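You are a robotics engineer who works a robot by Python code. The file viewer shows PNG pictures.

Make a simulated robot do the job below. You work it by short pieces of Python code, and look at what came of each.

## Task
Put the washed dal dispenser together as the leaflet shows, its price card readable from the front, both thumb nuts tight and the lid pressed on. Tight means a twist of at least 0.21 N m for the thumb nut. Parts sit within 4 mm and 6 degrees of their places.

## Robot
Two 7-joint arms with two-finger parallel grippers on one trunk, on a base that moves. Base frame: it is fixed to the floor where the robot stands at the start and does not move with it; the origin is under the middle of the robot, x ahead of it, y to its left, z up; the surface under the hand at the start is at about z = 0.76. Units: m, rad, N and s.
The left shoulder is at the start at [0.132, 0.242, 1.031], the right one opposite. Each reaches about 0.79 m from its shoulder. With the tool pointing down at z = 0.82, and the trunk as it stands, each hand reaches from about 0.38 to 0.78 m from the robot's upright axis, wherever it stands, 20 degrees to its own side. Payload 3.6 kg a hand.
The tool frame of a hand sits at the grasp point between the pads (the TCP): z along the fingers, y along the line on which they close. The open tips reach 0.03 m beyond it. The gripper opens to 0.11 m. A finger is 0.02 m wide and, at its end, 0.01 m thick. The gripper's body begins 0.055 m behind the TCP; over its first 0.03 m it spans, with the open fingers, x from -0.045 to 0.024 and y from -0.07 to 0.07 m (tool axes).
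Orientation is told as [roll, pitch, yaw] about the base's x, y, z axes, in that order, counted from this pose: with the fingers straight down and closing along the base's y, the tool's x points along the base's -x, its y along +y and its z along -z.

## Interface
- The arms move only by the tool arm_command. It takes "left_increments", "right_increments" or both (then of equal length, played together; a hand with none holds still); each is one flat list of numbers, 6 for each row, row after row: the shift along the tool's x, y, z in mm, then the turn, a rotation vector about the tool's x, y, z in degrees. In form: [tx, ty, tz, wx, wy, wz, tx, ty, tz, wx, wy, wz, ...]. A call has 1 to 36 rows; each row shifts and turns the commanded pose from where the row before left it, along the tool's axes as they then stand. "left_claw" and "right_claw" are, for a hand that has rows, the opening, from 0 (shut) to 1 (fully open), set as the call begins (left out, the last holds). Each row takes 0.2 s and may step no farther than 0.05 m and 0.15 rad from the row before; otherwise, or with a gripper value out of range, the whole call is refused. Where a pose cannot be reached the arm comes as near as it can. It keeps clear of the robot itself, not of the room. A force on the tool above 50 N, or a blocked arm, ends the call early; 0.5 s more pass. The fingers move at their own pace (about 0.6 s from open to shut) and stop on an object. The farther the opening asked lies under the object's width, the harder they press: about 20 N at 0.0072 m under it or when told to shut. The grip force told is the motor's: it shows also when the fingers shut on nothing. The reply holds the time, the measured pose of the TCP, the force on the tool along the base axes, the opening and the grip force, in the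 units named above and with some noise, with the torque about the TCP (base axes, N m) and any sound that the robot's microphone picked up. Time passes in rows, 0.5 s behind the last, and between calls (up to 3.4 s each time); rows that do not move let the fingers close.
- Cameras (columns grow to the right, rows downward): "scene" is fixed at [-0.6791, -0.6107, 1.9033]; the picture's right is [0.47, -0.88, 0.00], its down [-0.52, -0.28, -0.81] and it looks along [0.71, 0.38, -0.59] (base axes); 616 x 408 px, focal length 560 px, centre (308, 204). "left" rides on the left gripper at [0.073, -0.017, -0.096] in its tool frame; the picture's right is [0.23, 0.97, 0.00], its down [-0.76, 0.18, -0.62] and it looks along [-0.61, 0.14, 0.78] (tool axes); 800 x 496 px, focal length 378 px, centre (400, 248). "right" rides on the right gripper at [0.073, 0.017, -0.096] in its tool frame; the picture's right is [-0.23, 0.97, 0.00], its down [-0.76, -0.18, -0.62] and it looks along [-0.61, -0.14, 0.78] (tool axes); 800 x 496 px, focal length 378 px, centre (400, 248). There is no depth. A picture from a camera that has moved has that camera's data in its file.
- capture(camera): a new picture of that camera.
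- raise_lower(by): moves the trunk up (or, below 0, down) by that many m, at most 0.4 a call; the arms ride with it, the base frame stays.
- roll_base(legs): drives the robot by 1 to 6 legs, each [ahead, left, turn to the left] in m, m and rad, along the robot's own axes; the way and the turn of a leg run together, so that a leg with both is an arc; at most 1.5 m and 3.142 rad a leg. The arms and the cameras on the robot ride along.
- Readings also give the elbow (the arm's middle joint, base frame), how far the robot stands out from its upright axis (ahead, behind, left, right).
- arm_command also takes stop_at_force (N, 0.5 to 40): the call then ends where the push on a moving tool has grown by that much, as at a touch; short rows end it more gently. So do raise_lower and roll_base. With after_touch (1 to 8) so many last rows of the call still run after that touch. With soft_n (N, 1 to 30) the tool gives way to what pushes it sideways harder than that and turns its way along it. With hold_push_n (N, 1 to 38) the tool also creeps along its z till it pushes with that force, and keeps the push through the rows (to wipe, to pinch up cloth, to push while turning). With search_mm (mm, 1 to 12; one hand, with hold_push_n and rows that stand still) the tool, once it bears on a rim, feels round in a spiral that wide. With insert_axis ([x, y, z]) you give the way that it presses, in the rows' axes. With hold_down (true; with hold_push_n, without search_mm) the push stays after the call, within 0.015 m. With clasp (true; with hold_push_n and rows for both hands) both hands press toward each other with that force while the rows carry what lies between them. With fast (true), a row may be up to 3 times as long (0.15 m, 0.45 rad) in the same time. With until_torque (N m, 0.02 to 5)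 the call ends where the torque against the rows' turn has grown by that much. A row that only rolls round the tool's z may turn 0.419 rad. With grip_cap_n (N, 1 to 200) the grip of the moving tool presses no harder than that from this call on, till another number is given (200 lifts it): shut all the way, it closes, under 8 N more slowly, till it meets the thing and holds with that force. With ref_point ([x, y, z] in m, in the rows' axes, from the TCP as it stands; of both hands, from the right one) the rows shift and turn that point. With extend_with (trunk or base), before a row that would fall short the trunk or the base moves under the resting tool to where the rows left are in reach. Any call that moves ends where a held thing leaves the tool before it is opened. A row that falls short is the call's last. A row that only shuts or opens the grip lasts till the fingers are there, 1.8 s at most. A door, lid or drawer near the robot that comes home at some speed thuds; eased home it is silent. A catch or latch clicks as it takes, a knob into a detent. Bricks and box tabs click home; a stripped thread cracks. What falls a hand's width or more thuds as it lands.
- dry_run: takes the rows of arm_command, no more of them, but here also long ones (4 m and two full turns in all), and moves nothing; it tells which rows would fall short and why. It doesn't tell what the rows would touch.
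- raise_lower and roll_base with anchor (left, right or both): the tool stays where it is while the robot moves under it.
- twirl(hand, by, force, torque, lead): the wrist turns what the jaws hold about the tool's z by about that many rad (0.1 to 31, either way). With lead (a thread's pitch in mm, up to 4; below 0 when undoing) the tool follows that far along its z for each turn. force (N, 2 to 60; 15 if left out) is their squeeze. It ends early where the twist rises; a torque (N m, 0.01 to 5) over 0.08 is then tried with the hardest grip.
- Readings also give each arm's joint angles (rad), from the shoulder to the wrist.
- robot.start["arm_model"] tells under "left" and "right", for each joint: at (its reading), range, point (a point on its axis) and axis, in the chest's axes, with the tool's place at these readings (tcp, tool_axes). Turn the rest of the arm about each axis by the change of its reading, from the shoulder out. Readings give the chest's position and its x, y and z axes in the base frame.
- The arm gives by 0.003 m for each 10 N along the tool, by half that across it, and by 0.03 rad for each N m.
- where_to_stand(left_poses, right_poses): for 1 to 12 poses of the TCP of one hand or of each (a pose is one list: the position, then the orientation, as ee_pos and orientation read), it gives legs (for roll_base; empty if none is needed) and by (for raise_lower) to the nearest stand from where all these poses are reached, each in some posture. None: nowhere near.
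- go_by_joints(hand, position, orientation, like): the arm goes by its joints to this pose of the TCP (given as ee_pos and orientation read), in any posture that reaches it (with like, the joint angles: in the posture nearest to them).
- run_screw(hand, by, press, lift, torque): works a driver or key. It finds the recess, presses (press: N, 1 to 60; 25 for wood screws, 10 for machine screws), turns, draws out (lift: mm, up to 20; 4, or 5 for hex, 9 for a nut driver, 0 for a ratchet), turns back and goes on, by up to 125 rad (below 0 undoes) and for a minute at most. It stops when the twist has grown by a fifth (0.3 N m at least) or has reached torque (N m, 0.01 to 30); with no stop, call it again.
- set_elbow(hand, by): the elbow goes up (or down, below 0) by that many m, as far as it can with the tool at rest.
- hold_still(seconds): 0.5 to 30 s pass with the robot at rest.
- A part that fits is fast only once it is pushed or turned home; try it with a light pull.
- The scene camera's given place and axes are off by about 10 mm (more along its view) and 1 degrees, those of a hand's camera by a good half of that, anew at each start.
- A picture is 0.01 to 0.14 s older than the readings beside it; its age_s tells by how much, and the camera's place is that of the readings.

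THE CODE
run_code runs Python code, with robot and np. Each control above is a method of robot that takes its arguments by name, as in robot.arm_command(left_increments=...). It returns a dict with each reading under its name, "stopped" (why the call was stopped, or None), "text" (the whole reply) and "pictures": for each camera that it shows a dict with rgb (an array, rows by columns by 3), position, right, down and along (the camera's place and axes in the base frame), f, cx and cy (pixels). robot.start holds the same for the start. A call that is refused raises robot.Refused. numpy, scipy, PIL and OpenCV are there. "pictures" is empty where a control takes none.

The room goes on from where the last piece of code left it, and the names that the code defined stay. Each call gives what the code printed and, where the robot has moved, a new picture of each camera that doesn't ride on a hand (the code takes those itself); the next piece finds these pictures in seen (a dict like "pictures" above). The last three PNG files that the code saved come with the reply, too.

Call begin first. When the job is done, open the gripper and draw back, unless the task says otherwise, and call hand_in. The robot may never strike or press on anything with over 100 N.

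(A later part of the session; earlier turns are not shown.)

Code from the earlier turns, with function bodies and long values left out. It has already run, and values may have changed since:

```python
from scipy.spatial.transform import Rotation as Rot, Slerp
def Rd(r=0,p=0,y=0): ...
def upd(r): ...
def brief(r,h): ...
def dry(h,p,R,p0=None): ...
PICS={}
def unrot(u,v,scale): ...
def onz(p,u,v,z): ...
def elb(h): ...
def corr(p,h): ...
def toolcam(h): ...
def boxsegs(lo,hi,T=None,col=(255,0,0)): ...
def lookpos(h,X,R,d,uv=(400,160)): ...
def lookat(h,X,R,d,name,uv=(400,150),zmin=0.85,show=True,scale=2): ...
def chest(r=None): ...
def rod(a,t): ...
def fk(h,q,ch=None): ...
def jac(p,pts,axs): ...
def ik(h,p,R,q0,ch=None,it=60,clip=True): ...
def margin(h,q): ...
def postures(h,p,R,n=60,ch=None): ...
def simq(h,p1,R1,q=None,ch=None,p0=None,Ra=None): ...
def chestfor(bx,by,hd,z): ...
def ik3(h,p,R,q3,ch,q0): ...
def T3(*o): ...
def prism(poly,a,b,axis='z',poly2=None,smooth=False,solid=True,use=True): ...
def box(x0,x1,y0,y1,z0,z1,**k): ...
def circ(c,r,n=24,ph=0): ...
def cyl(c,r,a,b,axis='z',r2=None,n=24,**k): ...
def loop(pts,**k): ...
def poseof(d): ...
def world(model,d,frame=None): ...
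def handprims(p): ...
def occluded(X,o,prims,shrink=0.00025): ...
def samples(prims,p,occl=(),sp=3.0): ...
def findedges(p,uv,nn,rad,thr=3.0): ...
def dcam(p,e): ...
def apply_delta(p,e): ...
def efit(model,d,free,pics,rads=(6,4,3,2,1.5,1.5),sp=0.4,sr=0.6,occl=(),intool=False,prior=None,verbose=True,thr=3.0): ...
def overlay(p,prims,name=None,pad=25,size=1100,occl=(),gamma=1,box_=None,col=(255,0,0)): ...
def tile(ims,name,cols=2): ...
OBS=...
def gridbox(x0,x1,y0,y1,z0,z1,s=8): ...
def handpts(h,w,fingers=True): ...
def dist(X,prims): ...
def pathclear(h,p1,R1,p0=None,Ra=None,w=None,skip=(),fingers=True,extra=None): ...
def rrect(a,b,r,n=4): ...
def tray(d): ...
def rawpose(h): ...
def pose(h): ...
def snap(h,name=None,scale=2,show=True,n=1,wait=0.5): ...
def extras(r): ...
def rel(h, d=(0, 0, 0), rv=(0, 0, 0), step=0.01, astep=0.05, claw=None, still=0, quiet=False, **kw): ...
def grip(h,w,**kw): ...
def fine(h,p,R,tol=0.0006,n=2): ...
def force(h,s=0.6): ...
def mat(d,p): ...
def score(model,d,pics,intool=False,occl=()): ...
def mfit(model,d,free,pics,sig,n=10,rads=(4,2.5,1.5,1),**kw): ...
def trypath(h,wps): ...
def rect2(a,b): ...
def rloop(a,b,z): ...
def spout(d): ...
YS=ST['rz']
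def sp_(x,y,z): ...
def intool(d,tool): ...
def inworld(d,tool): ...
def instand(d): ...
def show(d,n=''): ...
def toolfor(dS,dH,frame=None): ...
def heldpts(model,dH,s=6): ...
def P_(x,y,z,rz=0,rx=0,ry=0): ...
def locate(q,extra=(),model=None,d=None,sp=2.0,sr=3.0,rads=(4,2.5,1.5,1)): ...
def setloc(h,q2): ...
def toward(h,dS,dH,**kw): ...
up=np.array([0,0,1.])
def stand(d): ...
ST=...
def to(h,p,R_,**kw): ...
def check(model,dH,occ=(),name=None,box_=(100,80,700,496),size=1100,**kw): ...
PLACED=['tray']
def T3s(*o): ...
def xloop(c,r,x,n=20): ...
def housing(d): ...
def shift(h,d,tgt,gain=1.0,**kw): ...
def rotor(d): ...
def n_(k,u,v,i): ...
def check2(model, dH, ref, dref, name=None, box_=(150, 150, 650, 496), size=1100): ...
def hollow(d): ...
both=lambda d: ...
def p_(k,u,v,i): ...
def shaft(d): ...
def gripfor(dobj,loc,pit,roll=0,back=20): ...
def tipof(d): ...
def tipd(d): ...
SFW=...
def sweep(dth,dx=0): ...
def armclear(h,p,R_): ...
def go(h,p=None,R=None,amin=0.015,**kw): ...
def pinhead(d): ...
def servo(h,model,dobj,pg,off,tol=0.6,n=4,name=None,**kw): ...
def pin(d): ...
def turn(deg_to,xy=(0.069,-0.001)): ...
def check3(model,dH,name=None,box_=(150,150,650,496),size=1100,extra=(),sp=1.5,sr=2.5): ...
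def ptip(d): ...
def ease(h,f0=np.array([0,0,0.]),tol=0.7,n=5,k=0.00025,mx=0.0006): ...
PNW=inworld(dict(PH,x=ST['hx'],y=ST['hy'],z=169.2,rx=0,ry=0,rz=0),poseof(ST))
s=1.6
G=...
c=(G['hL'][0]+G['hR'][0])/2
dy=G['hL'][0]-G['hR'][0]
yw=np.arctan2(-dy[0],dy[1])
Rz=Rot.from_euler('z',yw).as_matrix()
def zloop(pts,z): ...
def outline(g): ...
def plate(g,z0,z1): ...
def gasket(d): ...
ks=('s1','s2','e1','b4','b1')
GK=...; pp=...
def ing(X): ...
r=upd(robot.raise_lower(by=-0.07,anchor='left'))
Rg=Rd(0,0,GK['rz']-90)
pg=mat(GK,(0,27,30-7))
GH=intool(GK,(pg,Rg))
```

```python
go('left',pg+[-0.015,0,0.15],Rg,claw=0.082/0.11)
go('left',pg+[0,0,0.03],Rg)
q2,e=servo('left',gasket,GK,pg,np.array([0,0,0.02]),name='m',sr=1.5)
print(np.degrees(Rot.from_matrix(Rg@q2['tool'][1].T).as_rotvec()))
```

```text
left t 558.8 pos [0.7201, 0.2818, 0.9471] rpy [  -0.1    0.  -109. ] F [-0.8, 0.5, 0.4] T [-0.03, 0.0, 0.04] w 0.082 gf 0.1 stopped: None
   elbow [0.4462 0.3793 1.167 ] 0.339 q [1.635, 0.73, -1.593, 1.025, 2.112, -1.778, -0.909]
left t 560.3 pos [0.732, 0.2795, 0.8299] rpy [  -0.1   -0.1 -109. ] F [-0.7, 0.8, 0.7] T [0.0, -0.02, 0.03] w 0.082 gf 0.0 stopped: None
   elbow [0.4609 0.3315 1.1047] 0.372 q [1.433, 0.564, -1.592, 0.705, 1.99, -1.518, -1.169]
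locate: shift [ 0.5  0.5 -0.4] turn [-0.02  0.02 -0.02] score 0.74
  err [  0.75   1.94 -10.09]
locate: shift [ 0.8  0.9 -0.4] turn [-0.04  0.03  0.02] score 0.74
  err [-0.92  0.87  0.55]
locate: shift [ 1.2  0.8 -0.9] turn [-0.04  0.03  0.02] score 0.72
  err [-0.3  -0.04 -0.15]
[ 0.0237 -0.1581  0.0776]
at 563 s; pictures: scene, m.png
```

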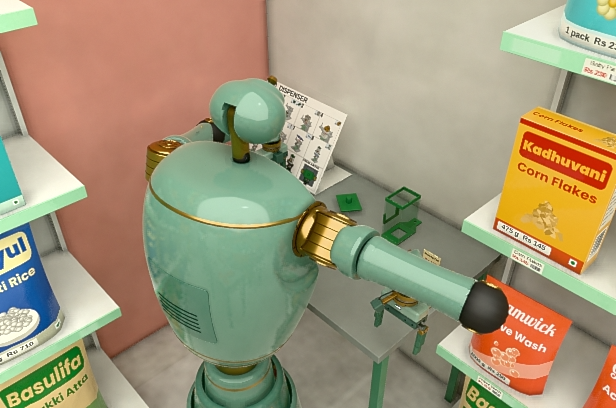

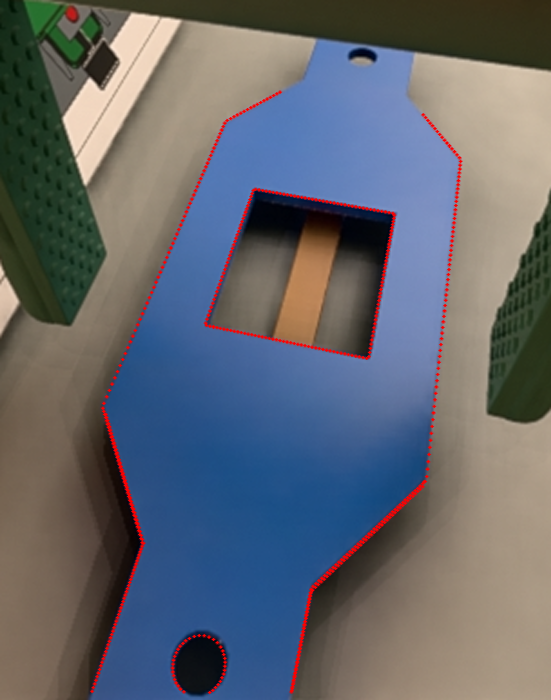

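```python
r=rel('left',-up*0.02,step=0.003,stop_at_force=3);assert not r['stopped']
q=snap('left',n=2);q2=locate(q,model=gasket,d=GK,sp=1.0,sr=1.0);GH=intool(GK,q2['tool']);show(GH)
assert 21.5<GH['z']<24.5
r=grip('left',0.057);del OBS['gasket']
r=rel('left',up*0.03,step=0.005,stop_at_force=4)
q=snap('left','t1',n=3)if False else snap('left','t1',n=3,show=False)
GH,_=mfit(gasket,GH,['x','y','z','rx','ry','rz'],[q],dict(x=0.5,y=0.5,z=0.5),n=4,intool=True,prior=dict(x=1,y=1,z=1,ry=1,rz=1,rx=1))
overlay(q,world(gasket,GH,q['tool']),'m',size=900,box_=(150,100,650,496))
```

```text
left t 565.1 pos [0.7339, 0.2817, 0.7994] rpy [  -0.1   -0.1 -108.9] F [0.6, 0.3, -0.2] T [0.01, -0.01, -0.01] w 0.082 gf 0.0 stopped: None
locate: shift [ 0.8  0.  -0.8] turn [-0.01  0.02 -0.01] score 0.70
 x=-26.99 y=-0.05 z=22.60 rx=-179.91 ry=0.17 rz=89.92
left t 566.6 pos [0.7334, 0.2815, 0.7996] rpy [  -0.1   -0.1 -109. ] F [-0.1, -0.4, -0.7] T [-0.03, 0.03, 0.02] w 0.067 gf 20.1 stopped: None
left t 568.5 pos [0.7335, 0.2815, 0.829] rpy [  -0.1    0.  -109. ] F [-0.4, -0.4, -0.7] T [0.0, 0.01, -0.01] w 0.067 gf 19.5 stopped: None
score 0.64 x=-28.06 y=-0.25 z=22.36 rx=-179.92 ry=0.41 rz=89.78
at 569 s; pictures: scene, m.png
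```

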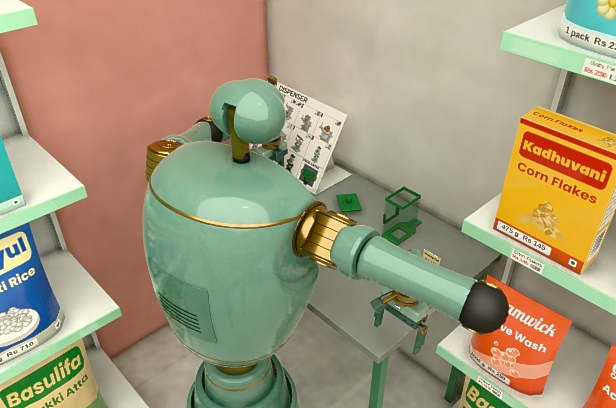

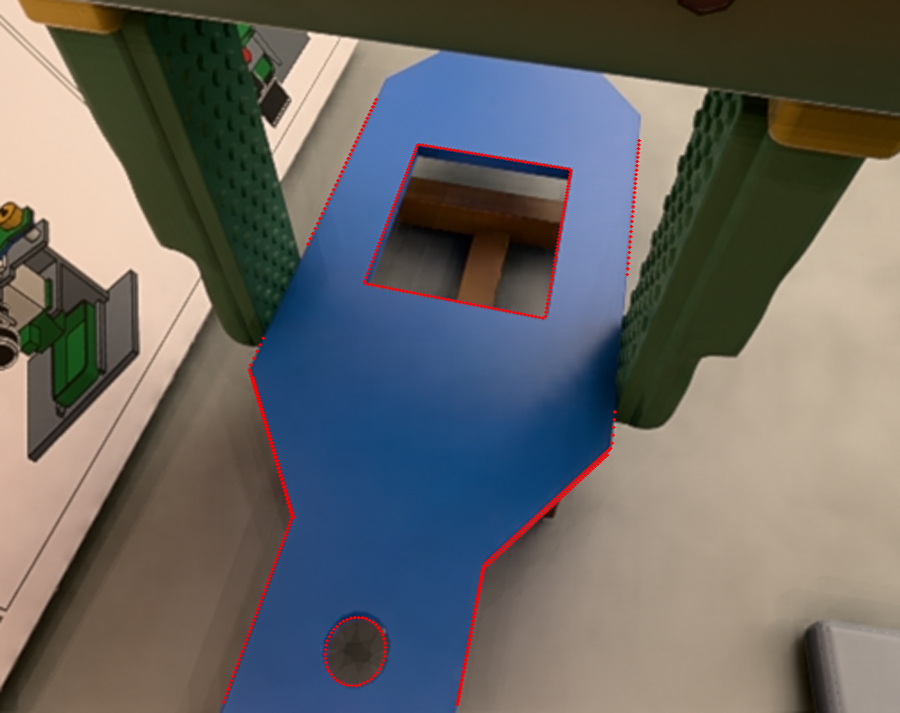

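```python
def handprims(p):
    w=p.get('w',0.11)*500;pr=[box(-45,22.5,-72,72,-95,-54.5)]
    for s in(1,-1): pr+=[box(-10,10,s*(w+0.3),s*(w+10),-55,30),box(-10,10,s*(w+1),s*(w+17),-55,13),box(-14,16,s*(w+4),s*(w+22),-55,-42)]
    for q in pr: q['V']=q['V']/1000@p['tool'][1].T+p['tool'][0]
    return pr
GH,_=efit(gasket,GH,['x','y','z','rx','ry','rz'],[PICS['t1']],intool=True,rads=(1.5,1),prior=dict(x=1,y=1,z=1,ry=1,rz=1,rx=1))
hp=heldpts(gasket,GH)
go('left',[0.725,0.275,1.02],held=hp,quiet=True,step=0.02)
go('left',*toolfor(P_(0,0,235),GH),held=hp,step=0.02)
REF=lambda d:both(d)+[dict(p_,V=p_['V']*1000) for p_ in world(shaft,instand(SFW))[:2]+world(shaft,instand(SFW))[-1:]+world(pin,instand(PNW))[:1]]
def check3(model,dH,name=None,box_=(100,100,700,496),size=1100,extra=(),sp=1.5,sr=2.0):
    q=snap('left',n=3);held=world(model,dH,q['tool'])
    q2=locate(q,held+OBS['tray']+OBS['spout']+list(extra),model=REF,d=ST,sp=sp,sr=sr)
    d=instand(inworld(dH,q2['tool']));show(d,'seen');setloc('left',q2);PICS['last']=q2
    if name: overlay(q2,world(REF,ST)+world(model,dH,q2['tool']),name,size=size,box_=box_,occl=list(extra)+OBS['tray']+OBS['spout'])
    return d,q2
d,q2=check3(gasket,GH)
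go('left',*toolfor(P_(0,0,210),GH),held=hp,minc=3,step=0.008)
d,q2=check3(gasket,GH,name='m',size=1300)
```

```text
n 438 med 0.16 x=-28.06(0.05) y=-0.25(0.04) z=22.37(0.07) rx=-179.90(0.09) ry=0.44(0.21) rz=89.78(0.03)
left t 574.9 pos [0.6234, 0.466, 1.0176] rpy [  -0.5   -0.1 -104.3] F [0.3, 0.1, 0.3] T [0.02, 0.0, 0.01] w 0.067 gf 19.9 stopped: None
   elbow [0.3377 0.4993 1.1924] 0.223 q [1.801, 1.264, -1.604, 1.326, 2.244, -1.993, -0.956]
locate: shift [1.1 0.7 0.4] turn [ 0.07  0.17 -0.05] score 0.36
seen x=2.30 y=0.51 z=235.64 rx=0.01 ry=0.20 rz=0.07
left t 576.6 pos [0.6194, 0.4674, 0.9928] rpy [  -0.5   -0.1 -104.3] F [0.2, -0.7, -1.2] T [0.01, -0.01, -0.03] w 0.067 gf 19.9 stopped: None
   elbow [0.3342 0.4982 1.1872] 0.218 q [1.738, 1.278, -1.604, 1.346, 2.194, -1.904, -0.997]
locate: shift [0.1 1.5 1.9] turn [-0.04 -0.02 -0.03] score 0.33
seen x=-1.84 y=1.09 z=212.08 rx=-0.04 ry=-0.00 rz=0.12
at 577 s; pictures: scene, m.png
```

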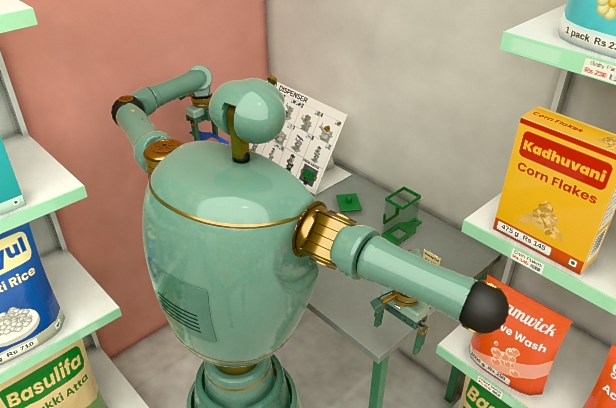

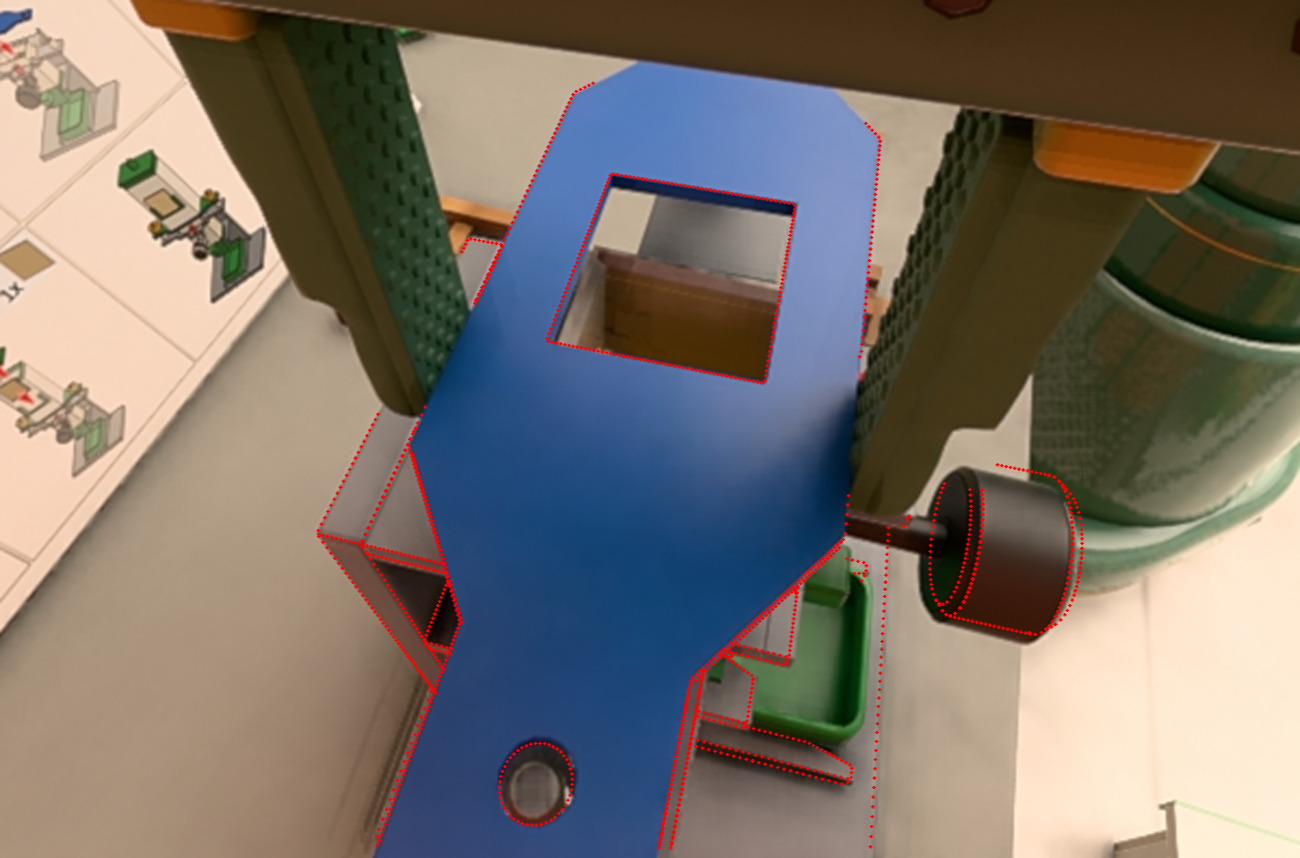

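```python
def plate(g,z0,z1,w=(-18.5,18.5,21.5)):
    k=dict(use=False);r=g.hr*0.85;o=[box(w[1],g.a,-g.b,g.b,z0,z1,**k),box(-g.a,w[0],-g.b,g.b,z0,z1,**k)]
    for s in(1,-1):
        o+=[prism([(g.a,s*w[2]),(g.a,s*g.b),(g.ea,s*g.nb),(-g.ea,s*g.nb),(-g.a,s*g.b),(-g.a,s*w[2])],z0,z1,**k),box(-g.ea,g.ea,s*(g.nb-1),s*(g.hy-r),z0,z1,**k),box(-g.ea,g.ea,s*(g.hy+r),s*g.eb,z0,z1,**k),box(r,g.ea,s*g.nb,s*g.eb,z0,z1,**k),box(-g.ea,-r,s*g.nb,s*g.eb,z0,z1,**k)]
    return o+[zloop(outline(g),z1),zloop(outline(g),z0)]+[zloop(circ((0,s*g.hy),g.hr,16),z1) for s in(1,-1)]
REF=both
def holes(d,z=0): return [mat(d,(0,s*d['hy'],z))*1000-[0,s*ST['sy'],0] for s in(1,-1)]
def align(model,dH,d,z,n=5,tol=0.35,zref=0,**kw):
    for i in range(n):
        hs=holes(d,zref);ex_=max(abs(hs[0][0]),abs(hs[1][0]));ey_=abs(hs[0][1]+hs[1][1])/2
        if ex_<tol and ey_<tol and abs(d['z']-z)<1: break
        rv=np.array([0,0,-0.8*d['rz']]) if abs(d['rz'])>0.12 else np.zeros(3)
        c=poseof(ST);cw=c[0]+c[1]@np.array([d['x'],d['y'],d['z']])/1000;a=pose('left')[0]
        dd=c[1]@np.array([-0.85*d['x'],-0.85*d['y'],z-d['z']])/1000+np.cross(np.radians(rv),a-cw)
        rel('left',dd,rv,step=0.003,still=1,quiet=True)
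        d,q2=check3(model,dH,**kw);print('   holes',[h.round(2) for h in holes(d,zref)])
    return d
d,q2=check3(gasket,GH)
d=align(gasket,GH,d,206,name='m',size=1100)
overlay(PICS['last'],world(stand,ST)+world(gasket,GH,PICS['last']['tool']),'m2',size=600,box_=(310,425,380,495))
```

```text
locate: shift [ 1.2  0.5 -0. ] turn [ 0.09  0.18 -0.07] score 0.39
seen x=-0.59 y=0.36 z=210.11 rx=0.04 ry=0.23 rz=0.07
locate: shift [1.1 0.9 0.1] turn [-0.    0.02 -0.01] score 0.35
seen x=-0.92 y=-0.51 z=205.77 rx=-0.01 ry=0.03 rz=0.10
   holes [array([ -1.08,  -0.36, 205.75]), array([ -0.77,  -0.65, 205.79])]
locate: shift [1.2 1.  1. ] turn [-0.   -0.04 -0.06] score 0.38
seen x=0.25 y=0.19 z=206.29 rx=-0.01 ry=-0.04 rz=0.09
   holes [array([  0.12,   0.33, 206.27]), array([  0.39,   0.05, 206.3 ])]
locate: shift [1.2 1.  1. ] turn [ 0.02 -0.01 -0.06] score 0.38
seen x=0.21 y=0.24 z=206.29 rx=-0.00 ry=-0.00 rz=0.10
   holes [array([  0.06,   0.38, 206.29]), array([  0.36,   0.1 , 206.3 ])]
locate: shift [0.7 1.1 0.6] turn [-0.03 -0.02  0.01] score 0.36
seen x=-0.15 y=-0.32 z=205.55 rx=-0.01 ry=0.01 rz=0.13
   holes [array([ -0.35,  -0.18, 205.54]), array([  0.04,  -0.46, 205.55])]
at 582 s; pictures: scene, m.png, m2.png
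```

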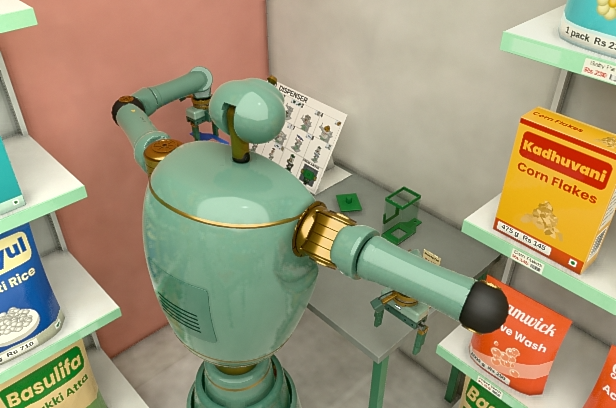

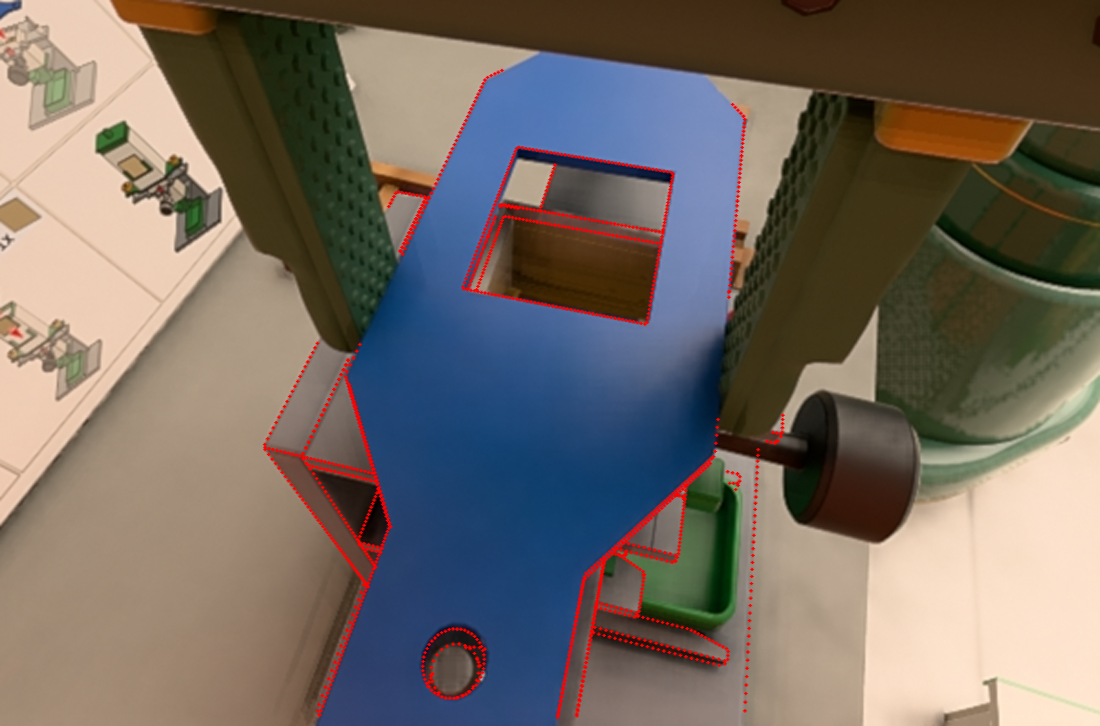

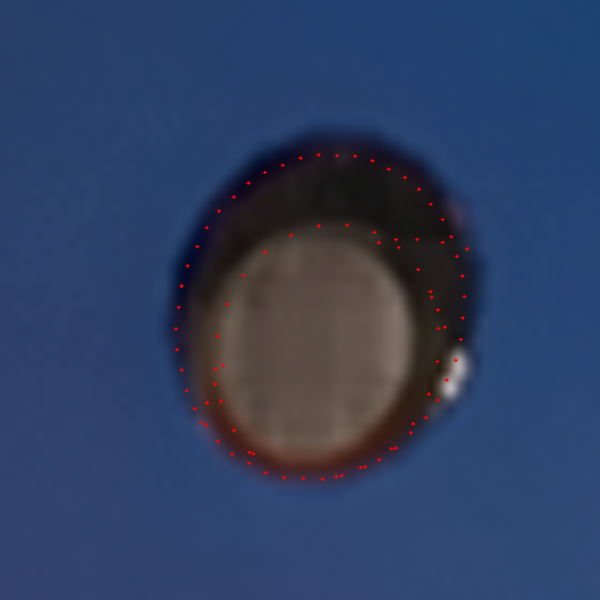

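```python
f0=force('left');print(f0)
r=rel('left',-up*0.014,step=0.001,stop_at_force=2)
print(force('left')-f0);d,q2=check3(gasket,GH,name='m',size=900)
```

```text
[-0.15 -0.17 -0.61]
left t 586.0 pos [0.6212, 0.4674, 0.9758] rpy [  -0.5   -0.1 -104.3] F [0.4, 0.5, -0.3] T [0.0, 0.0, -0.03] w 0.067 gf 19.2 stopped: None
[0.27 0.28 0.  ]
locate: shift [0.1 0.4 0.2] turn [ 0.13 -0.12  0.15] score 0.41
seen x=-0.12 y=0.26 z=192.43 rx=0.14 ry=-0.12 rz=0.24
at 587 s; pictures: scene, m.png
```

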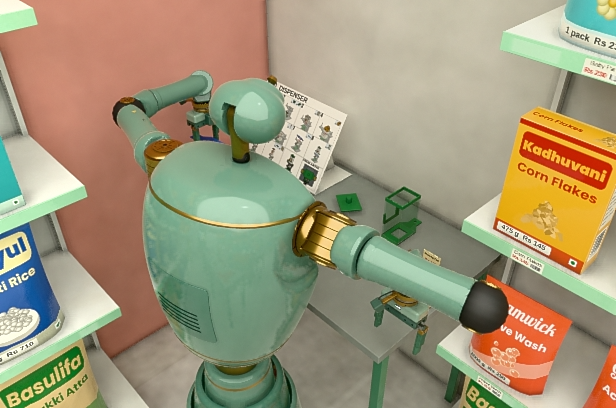

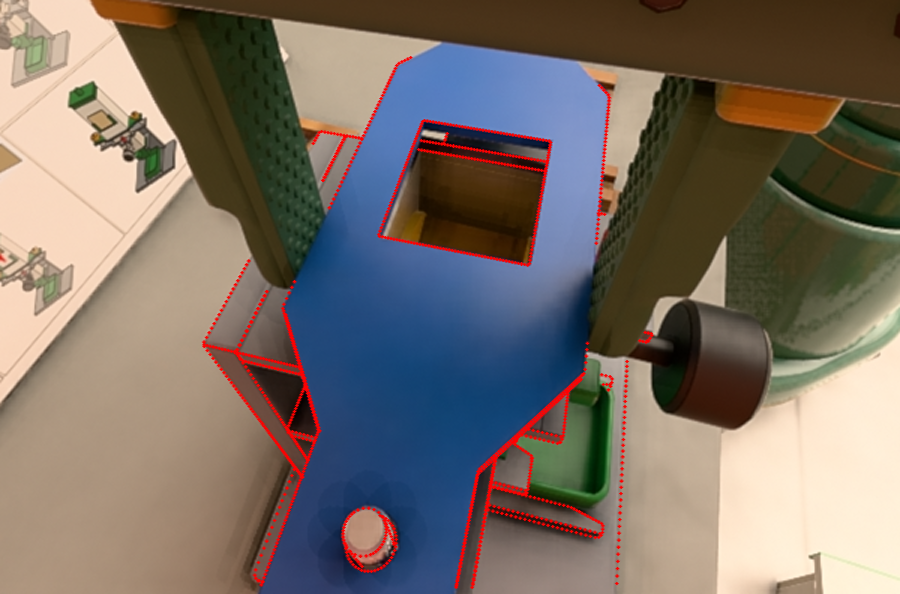

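```python
r=rel('left',-up*0.021,step=0.001,stop_at_force=2.5)
print(force('left')-f0);d,q2=check3(gasket,GH)
assert d['z']<177
grip('left',0.08)
r=rel('left',up*0.07,step=0.008,stop_at_force=3)
go('left',sp_(-25,0,275),Rd(0,0,YS),claw=1)
q=snap('left','u1',n=3,show=False)
GKW=inworld(dict(GK,x=0,y=0,z=175.5,rx=0,ry=0,rz=0),poseof(ST))
q2=locate(q,OBS['tray']+OBS['spout']+OBS['shaft']+world(gasket,GKW),model=both,d=ST,sp=1,sr=2)
GKW,_=efit(gasket,GKW,['x','y','z','rz','rx'],[q2],sp=0.01,sr=0.01,rads=(3,2,1.5,1),occl=OBS['stand'],prior=dict(rx=0.5));show(instand(GKW))
overlay(q2,world(both,ST)+world(gasket,GKW),'m',size=1200,box_=(150,180,680,496))
OBS['gasket']=world(gasket,GKW);PLACED.append('gasket')
```

```text
left t 591.3 pos [0.6214, 0.4665, 0.9595] rpy [  -0.3   -0.1 -104.3] F [0.0, 0.1, 0.4] T [0.01, -0.04, -0.01] w 0.067 gf 20.3 stopped: stopped in row 18 (left hand): the force on the tool changed by as much as was asked; the commanded pose now lies on the row's line, as far along as the tool got
   | stopped in row 18 (left hand): the force on the tool changed by as much as was asked; the commanded pose now lies on the row's line, as far along as the tool got
[0.26 0.36 1.95]
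locate: shift [-0.1  0.1 -0.2] turn [ 0.08 -0.1   0.09] score 0.40
seen x=-0.09 y=-0.75 z=176.83 rx=0.09 ry=-0.20 rz=0.27
left t 593.3 pos [0.6214, 0.466, 0.959] rpy [  -0.3   -0.1 -104.3] F [0.6, 1.0, 0.1] T [0.01, 0.01, 0.01] w 0.0799 gf 0.0 stopped: None
left t 596.5 pos [0.6207, 0.4681, 1.0296] rpy [  -0.3   -0.1 -104.3] F [-0.1, -0.8, -0.1] T [-0.01, -0.01, -0.02] w 0.0799 gf 0.1 stopped: None
left t 600.7 pos [0.5907, 0.4438, 1.0346] rpy [  0.2   0.3 -14.2] F [-0.5, -0.3, 0.1] T [0.0, 0.03, 0.02] w 0.11 gf 0.1 stopped: None
   elbow [0.3094 0.5106 1.2032] 0.202 q [1.909, 1.356, -1.688, 1.55, 2.283, -2.023, 0.763]
locate: shift [-0.8 -0.4  0.7] turn [-0.03 -0.04 -0.05] score 0.40
n 482 med 0.2 x=613.54(0.06) y=438.33(0.07) z=936.81(0.13) rz=-14.14(0.07) rx=-0.07(0.13)
 x=-0.22 y=-0.70 z=176.81 rx=-0.07 ry=0.00 rz=0.07
at 601 s; pictures: scene, m.png
```

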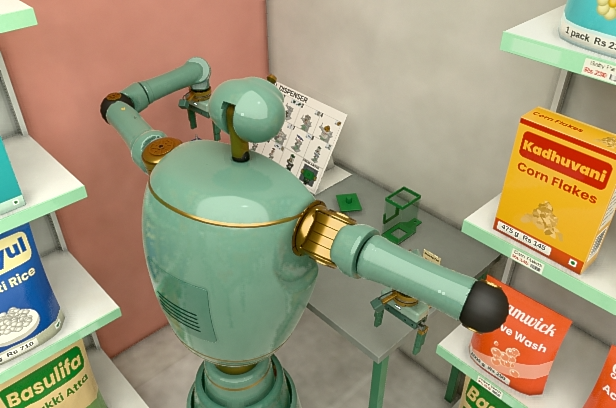

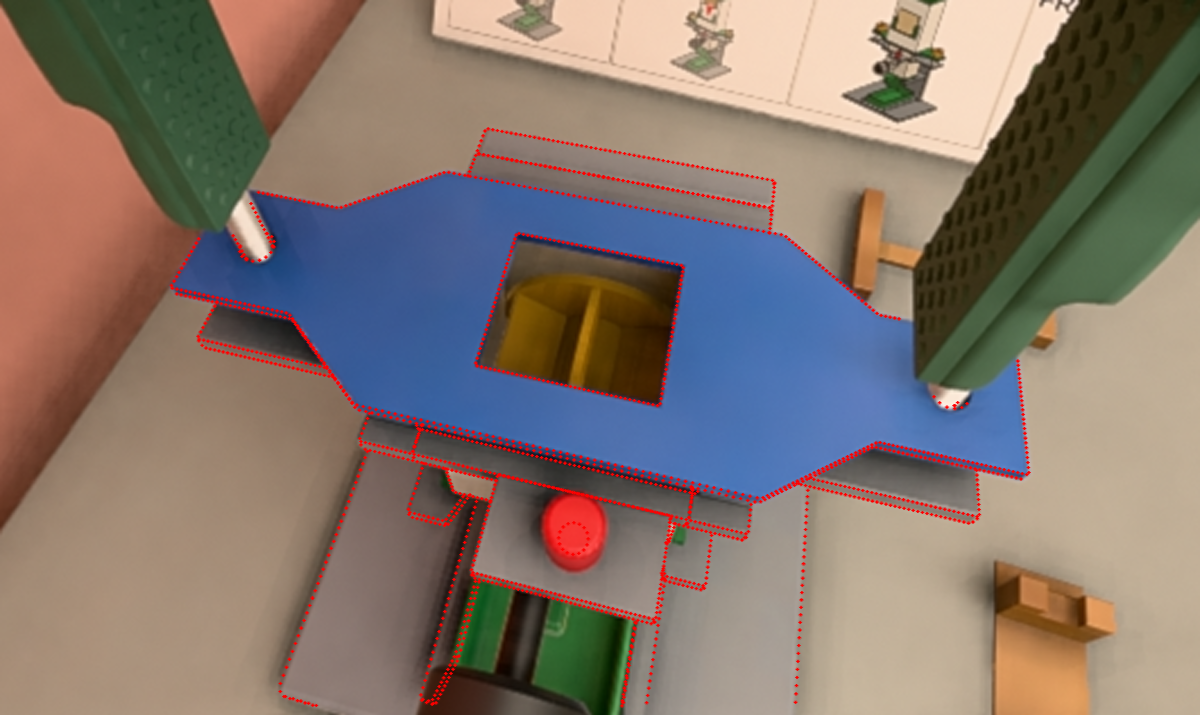

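```python
go('left',[0.52,0.27,1.06],Rd(0,0,-30),quiet=True)
s=1.6
A=[T3(('i1',409,353,s),('i2',564,368,s)),T3(('i1',508,283,s),('i2',689,351,s)),T3(('i1',644,344,s),('i2',735,476,s)),T3(('i1',553,436,s),('i2',577,498,s))]
hN=T3(('i1',671,582,s),('i2',678,720,s),('q1',235,539,s));hF=T3(('i1',469,453,s),('i2',629,477,s));print(A,hN,hF)
A=[a[0] for a in A];c=np.mean(A,0);dx=A[1]+A[2]-A[0]-A[3];yw=np.arctan2(dx[1],dx[0]);print(c,np.degrees(yw),np.linalg.norm(dx)*250,np.linalg.norm(A[0]-A[3])*500)
turn(-35)
lookat('left',c*[1,1,0]+[0,0,0.83],Rd(0,-25,-115),0.29,'v1',uv=(400,170),zmin=0.93,scale=1.6)
```

```text
[(array([ 0.7429, -0.1994,  0.9094]), array([0.4, 0.4])), (array([ 0.7209, -0.2631,  0.9093]), array([0.8, 0.8])), (array([ 0.636 , -0.2343,  0.9103]), array([0.8, 0.8])), (array([ 0.6567, -0.1695,  0.9121]), array([1.6, 1.6]))] (array([ 0.6085, -0.1895,  0.7631]), array([0.1, 0.4, 0.4])) (array([ 0.7711, -0.2438,  0.7648]), array([0.2, 0.2]))
[ 0.6891 -0.2166  0.9103] -108.38987932016668 33.8778231618754 45.63152665079134
{'left': (np.float64(0.199), np.float64(0.242), np.float64(0.073)), 'right': (np.float64(0.156), np.float64(0.134), np.float64(0.063))}
[0.0697, -0.0021, -0.62] None [0.5934 0.0366 1.0611] (array([0.5343, 0.3189, 1.2211]), np.float64(0.3680437084375023)) (array([-0.1858, -0.4967,  1.1816]), np.float64(0.5402582557742626))
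left t 608.7 pos [0.7299, -0.1056, 0.961] rpy [  -0.1  -25.  -114.9] F [0.1, 0.6, -0.1] T [-0.05, -0.05, 0.01] w 0.11 gf 0.0 stopped: None
   elbow [0.5741 0.1884 1.1397] 0.385 q [1.475, 0.796, -1.333, 1.157, 2.26, -1.613, -0.611]
at 609 s; pictures: scene, v1.png
```

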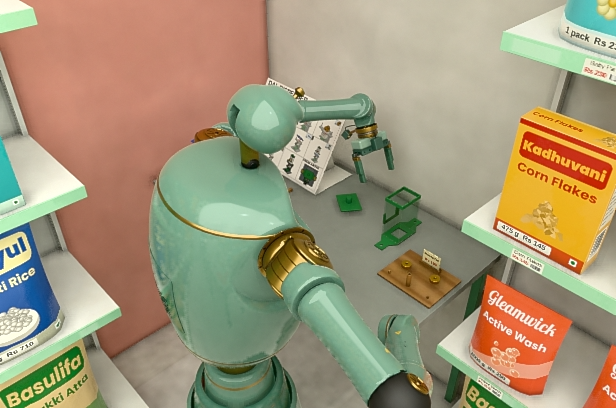

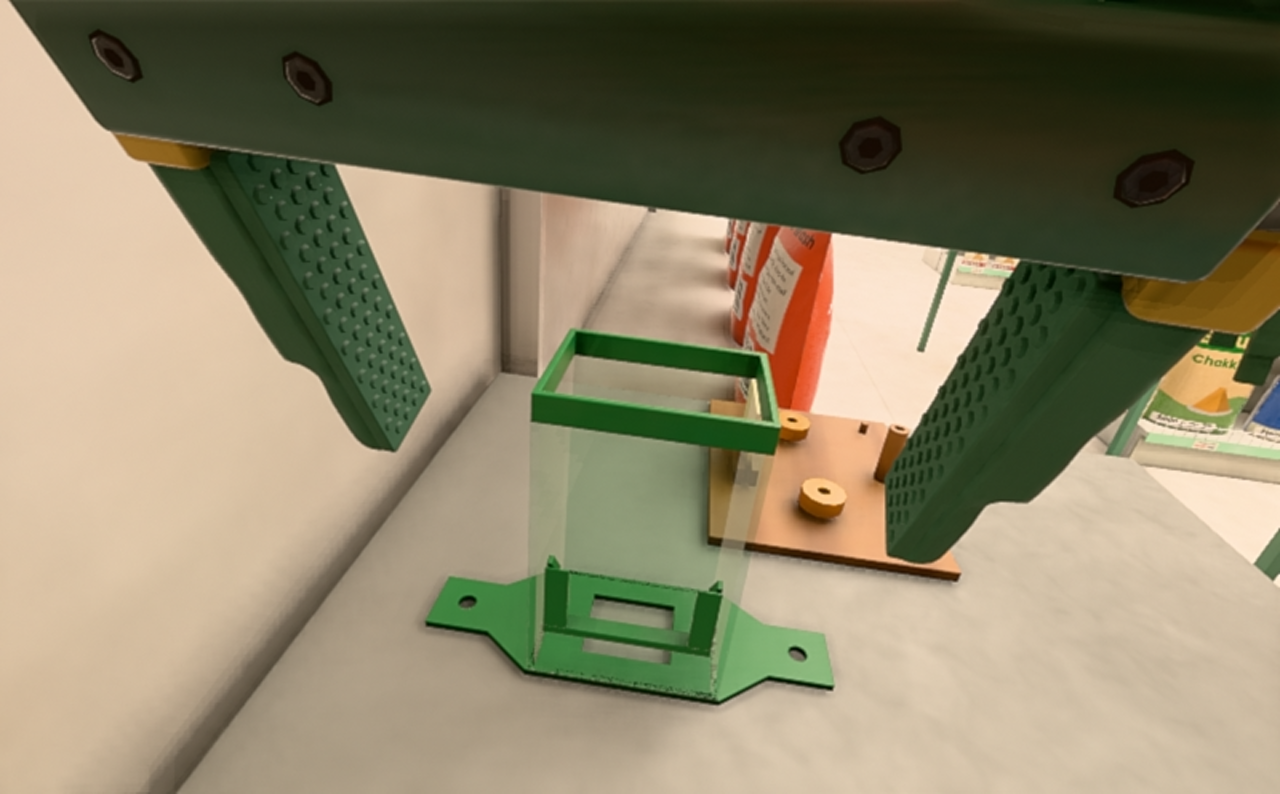

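```python
def hopper(d):
    g=type('g',(),d);o=plate(g,0,g.t,(-18.5,18.5,21.5))
    ra,rb=g.ra,g.rb;k=dict(use=False)
    o+=[box(-ra,-g.ia,-rb,rb,g.h0,g.h,**k),box(g.ia,ra,-rb,rb,g.h0,g.h,**k),box(-ra,ra,g.ib,rb,g.h0,g.h,**k),box(-ra,ra,-rb,-g.ib,g.h0,g.h,**k),rloop(ra,rb,g.h),rloop(ra,rb,g.h0),rloop(g.ia,g.ib,g.h),rloop(g.ia,g.ib,g.h0)]
    return o
HP=dict(x=c[0]*1000,y=c[1]*1000,z=761.2,rz=np.degrees(yw),a=34,b=46.1,ea=16,nb=70.3,eb=102.1,hy=86.3,hr=4.8,t=3,ra=34,rb=46,ia=31.5,ib=43.5,h=149,h0=139)
OBS['hopper']=world(lambda d:[box(-34,34,-46,46,0,150),box(-16,16,-102,102,0,4),box(-42,-34,-35,35,25,70)],HP)
OBS['lid']=world(lambda d:[cyl((0,0),62,0,12),cyl((0,0),12,0,30)],dict(x=760,y=-3,z=761,rz=0))
lookat('left',mat(HP,(-38,0,50)),Rd(0,-28,-112),0.2,'v2',uv=(400,120),zmin=0.85,show=False)
lookat('left',mat(HP,(-38,0,55)),Rd(0,-20,-70),0.21,'v3',uv=(400,110),zmin=0.85,show=False)
HP,pp=mfit(hopper,HP,[k for k in HP if k not in('z',)],[PICS[k] for k in('v1','v2','v3','i1','i2','q1')],dict(x=0.7,y=0.7,h=0.7),n=3,rads=(3,2,1.5,1),prior={k:1.2 for k in HP},sp=0.7)
for k,p in zip(('v1','v2','v3','i1','i2','q1'),pp): PICS[k+'c']=p
tile([overlay(PICS[k+'c'],world(hopper,HP),size=900,box_=(250,200,570,496)) for k in('v2','v3')],'m',2)
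```

```text
left t 610.2 pos [0.7164, -0.1414, 0.8998] rpy [  -0.2  -28.  -112.1] F [-0.2, -0.7, -0.7] T [0.01, 0.0, 0.01] w 0.11 gf 0.0 stopped: None
   elbow [0.5702 0.1638 1.1109] 0.381 q [1.375, 0.705, -1.351, 1.089, 2.18, -1.412, -0.681]
Traceback (most recent call last):
  File "code110", line 11, in <module>
    lookat('left',mat(HP,(-38,0,55)),Rd(0,-20,-70),0.21,'v3',uv=(400,110),zmin=0.85,show=False)
    ~~~~~~^^^^^^^^^^^^^^^^^^^^^^^^^^^^^^^^^^^^^^^^^^^^^^^^^^^^^^^^^^^^^^^^^^^^^^^^^^^^^^^^^^^^^
  File "code23", line 20, in lookat
    go(h,p,R);return snap(h,name,scale,show,n=3)
    ~~^^^^^^^
  File "code91", line 13, in go
    return go1(h,p,R,**kw)
  File "code30", line 37, in go
    if c[k][0]<minc: raise Halt('hand near %s %s'%(k,c[k]))
                     ^^^^^^^^^^^^^^^^^^^^^^^^^^^^^^^^^^^^^^
Halt: hand near hopper (0.7, [-10.0, -55.0, 30.0])
at 611 s; pictures: scene
```

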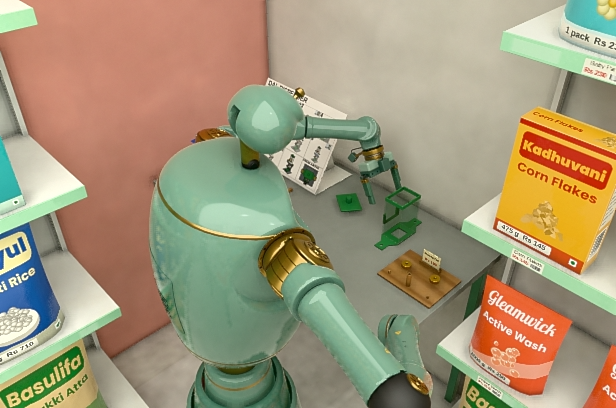

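```python
go('left',pose('left')[0]+[0,0,0.075],quiet=True)
go('left',mat(HP,(-30,0,205)),Rd(0,3,HP['rz']));snap('left','v3',n=3,show=False)
ks=('v1','v2','v3','i1','i2','q1')
HP,pp=mfit(hopper,HP,[k for k in HP if k not in('z',)],[PICS[k] for k in ks],dict(x=0.7,y=0.7,h=0.7),n=3,rads=(3,2,1.5,1),prior={k:1.2 for k in HP},sp=0.7)
for k,p in zip(ks,pp): PICS[k+'c']=p
tile([overlay(PICS[k+'c'],world(hopper,HP),size=900,box_=(230,170,590,496)) for k in('v2','v3')],'m',2)
```

```text
left t 613.2 pos [0.6984, -0.1888, 0.965] rpy [   0.1    3.3 -108.3] F [0.5, 0.3, 0.0] T [-0.01, -0.02, -0.02] w 0.11 gf 0.0 stopped: None
   elbow [0.5635 0.0578 1.1788] 0.354 q [1.682, 0.391, -1.641, 0.97, 2.145, -1.854, -0.105]
score 0.76 x=689.06 y=-216.93 rz=-108.77 a=34.00 b=45.83 ea=15.97 nb=69.90 eb=101.91 hy=85.89 hr=4.68 t=3.55 ra=33.71 rb=44.89 ia=31.06 ib=41.96 h=149.40 h0=137.64
at 614 s; pictures: scene, m.png
```

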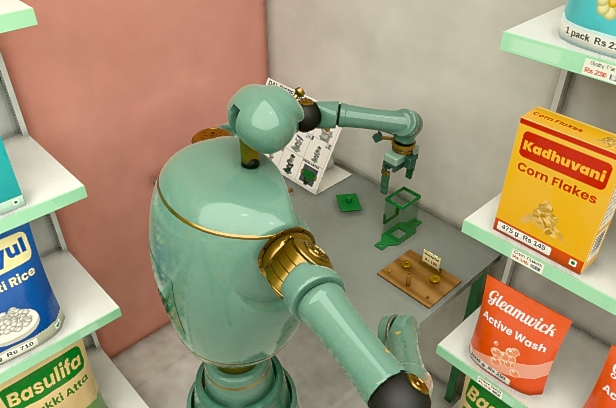

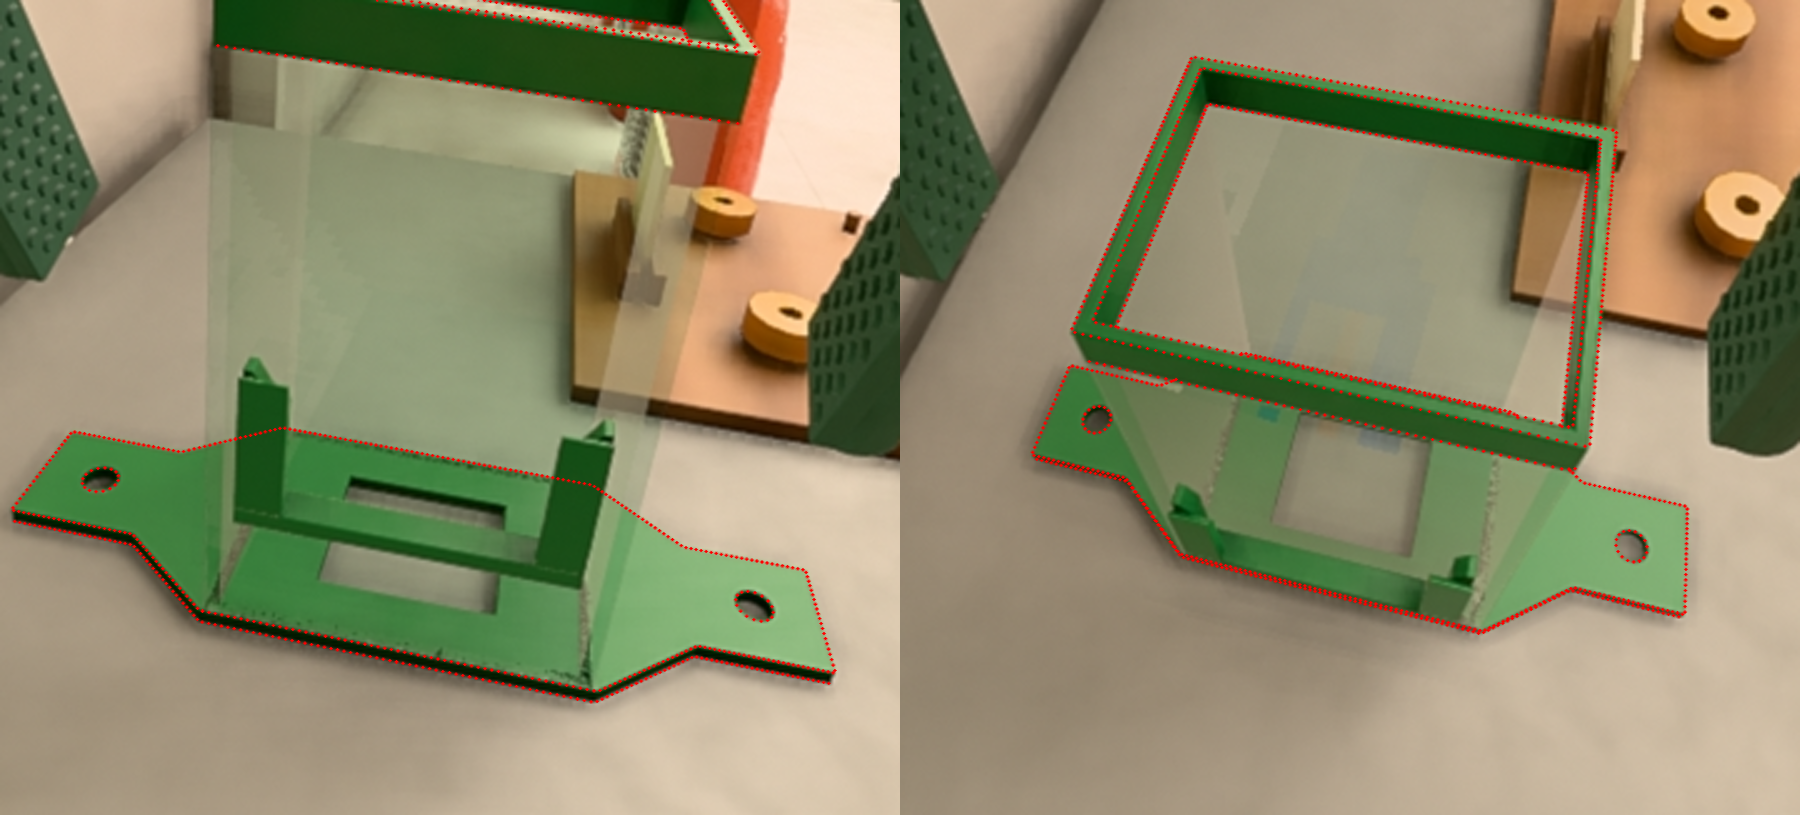

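```python
import inspect, types
names=[k for k,v in globals().items() if isinstance(v,types.FunctionType) and not k.startswith('_')]
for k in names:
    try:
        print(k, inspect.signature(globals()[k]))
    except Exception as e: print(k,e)
print(pose('left'))
print(list(PICS.keys()))
print(ST,HP)
```

```text
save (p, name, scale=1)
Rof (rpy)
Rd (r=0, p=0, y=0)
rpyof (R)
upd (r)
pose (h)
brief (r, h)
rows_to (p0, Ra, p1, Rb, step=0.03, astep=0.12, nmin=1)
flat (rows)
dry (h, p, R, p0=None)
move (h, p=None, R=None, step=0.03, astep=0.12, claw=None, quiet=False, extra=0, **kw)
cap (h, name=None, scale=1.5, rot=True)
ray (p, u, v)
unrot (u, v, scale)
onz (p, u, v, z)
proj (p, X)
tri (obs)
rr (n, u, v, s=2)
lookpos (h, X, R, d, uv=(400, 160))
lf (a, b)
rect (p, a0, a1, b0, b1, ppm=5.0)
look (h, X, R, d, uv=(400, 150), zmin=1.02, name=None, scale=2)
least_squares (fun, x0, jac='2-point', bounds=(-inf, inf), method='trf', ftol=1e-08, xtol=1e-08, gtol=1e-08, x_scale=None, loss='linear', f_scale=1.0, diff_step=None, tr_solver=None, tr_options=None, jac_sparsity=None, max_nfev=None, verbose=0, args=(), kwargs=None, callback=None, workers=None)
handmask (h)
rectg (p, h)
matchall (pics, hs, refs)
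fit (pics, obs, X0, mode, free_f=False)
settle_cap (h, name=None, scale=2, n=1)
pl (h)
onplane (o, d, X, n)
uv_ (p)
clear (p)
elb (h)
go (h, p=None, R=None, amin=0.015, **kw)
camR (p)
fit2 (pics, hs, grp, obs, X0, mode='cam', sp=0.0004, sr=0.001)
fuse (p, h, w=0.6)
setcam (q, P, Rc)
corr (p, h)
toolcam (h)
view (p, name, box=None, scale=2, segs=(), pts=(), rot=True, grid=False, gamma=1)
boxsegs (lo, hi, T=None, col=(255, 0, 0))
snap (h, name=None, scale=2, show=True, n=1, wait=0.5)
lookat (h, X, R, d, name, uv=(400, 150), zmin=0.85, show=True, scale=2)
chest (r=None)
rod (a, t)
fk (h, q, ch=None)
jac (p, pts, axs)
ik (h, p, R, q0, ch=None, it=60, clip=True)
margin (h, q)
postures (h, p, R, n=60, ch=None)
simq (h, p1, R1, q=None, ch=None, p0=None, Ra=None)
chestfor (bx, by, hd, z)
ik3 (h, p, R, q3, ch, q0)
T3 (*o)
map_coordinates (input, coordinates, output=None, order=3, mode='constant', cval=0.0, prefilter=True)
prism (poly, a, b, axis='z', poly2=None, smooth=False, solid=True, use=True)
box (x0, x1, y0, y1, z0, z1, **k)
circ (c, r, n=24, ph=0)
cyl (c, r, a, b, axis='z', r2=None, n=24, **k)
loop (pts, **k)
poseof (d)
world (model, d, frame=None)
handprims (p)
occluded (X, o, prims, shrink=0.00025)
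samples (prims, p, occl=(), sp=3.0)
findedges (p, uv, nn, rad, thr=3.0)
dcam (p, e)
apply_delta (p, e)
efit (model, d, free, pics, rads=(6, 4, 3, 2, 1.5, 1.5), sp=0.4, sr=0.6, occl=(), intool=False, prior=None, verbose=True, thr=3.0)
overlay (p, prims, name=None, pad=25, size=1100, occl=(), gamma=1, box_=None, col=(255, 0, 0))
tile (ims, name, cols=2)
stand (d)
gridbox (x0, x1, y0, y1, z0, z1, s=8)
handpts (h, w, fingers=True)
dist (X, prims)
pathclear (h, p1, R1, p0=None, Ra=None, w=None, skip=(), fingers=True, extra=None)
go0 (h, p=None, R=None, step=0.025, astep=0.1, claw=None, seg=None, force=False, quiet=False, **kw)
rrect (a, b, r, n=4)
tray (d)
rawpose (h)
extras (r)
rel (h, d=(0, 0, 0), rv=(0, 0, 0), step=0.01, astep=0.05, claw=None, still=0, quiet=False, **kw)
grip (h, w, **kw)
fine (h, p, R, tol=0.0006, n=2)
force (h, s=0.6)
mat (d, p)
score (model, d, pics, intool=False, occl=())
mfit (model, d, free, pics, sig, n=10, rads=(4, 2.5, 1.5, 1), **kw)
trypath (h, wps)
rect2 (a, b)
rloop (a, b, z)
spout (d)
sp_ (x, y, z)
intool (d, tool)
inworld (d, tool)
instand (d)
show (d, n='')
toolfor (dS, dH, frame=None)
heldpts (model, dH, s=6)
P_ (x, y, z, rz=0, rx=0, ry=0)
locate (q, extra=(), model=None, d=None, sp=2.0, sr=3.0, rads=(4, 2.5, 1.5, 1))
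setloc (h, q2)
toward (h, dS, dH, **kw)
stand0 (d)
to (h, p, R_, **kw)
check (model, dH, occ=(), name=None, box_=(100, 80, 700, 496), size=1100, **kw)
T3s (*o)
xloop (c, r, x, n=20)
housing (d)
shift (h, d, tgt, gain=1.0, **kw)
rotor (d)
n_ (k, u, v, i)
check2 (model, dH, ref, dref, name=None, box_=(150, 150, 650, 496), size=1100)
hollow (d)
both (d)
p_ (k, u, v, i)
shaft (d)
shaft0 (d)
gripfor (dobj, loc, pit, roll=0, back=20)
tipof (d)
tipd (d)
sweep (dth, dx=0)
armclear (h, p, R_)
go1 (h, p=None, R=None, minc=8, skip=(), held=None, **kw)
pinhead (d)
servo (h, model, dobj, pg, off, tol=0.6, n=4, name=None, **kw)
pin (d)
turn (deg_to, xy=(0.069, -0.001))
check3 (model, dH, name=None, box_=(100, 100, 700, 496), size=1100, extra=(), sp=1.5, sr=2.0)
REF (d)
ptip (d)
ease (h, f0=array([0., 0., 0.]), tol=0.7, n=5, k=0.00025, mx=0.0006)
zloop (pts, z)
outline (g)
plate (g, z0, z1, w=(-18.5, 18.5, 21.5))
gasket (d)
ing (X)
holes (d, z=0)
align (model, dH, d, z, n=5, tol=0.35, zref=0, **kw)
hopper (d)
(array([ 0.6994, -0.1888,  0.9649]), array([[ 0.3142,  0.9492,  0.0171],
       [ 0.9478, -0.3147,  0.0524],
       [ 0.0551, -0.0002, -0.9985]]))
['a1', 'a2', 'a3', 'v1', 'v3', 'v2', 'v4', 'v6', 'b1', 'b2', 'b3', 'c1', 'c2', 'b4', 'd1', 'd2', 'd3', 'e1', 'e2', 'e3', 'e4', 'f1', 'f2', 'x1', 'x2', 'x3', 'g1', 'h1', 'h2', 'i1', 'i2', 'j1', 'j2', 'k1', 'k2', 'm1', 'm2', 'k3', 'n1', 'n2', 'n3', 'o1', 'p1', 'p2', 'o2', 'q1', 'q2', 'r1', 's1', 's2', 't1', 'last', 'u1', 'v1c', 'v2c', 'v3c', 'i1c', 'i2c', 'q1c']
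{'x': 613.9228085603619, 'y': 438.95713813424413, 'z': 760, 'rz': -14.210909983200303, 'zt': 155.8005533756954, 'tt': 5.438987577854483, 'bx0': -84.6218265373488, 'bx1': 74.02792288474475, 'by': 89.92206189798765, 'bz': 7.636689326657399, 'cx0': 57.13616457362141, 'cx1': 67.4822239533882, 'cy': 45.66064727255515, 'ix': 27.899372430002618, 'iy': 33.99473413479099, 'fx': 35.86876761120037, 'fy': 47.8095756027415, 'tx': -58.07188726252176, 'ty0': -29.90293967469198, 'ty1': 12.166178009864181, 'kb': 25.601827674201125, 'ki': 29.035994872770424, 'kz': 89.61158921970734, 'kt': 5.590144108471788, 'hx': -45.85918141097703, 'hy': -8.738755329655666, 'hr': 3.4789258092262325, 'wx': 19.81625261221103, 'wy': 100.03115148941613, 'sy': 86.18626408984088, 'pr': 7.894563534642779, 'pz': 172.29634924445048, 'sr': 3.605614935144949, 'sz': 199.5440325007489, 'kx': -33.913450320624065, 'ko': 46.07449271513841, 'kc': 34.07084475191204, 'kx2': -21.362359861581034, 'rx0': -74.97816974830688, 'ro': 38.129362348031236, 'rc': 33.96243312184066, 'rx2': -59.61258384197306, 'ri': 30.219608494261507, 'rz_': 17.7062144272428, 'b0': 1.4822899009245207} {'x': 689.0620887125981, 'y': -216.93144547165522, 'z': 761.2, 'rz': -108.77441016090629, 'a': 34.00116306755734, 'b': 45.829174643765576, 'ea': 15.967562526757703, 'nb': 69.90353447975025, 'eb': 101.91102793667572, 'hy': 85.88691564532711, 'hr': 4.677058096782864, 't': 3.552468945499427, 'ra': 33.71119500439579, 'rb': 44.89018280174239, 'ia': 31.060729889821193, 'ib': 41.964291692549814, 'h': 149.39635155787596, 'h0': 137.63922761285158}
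at 614 s; pictures: none, as the robot has not moved
```

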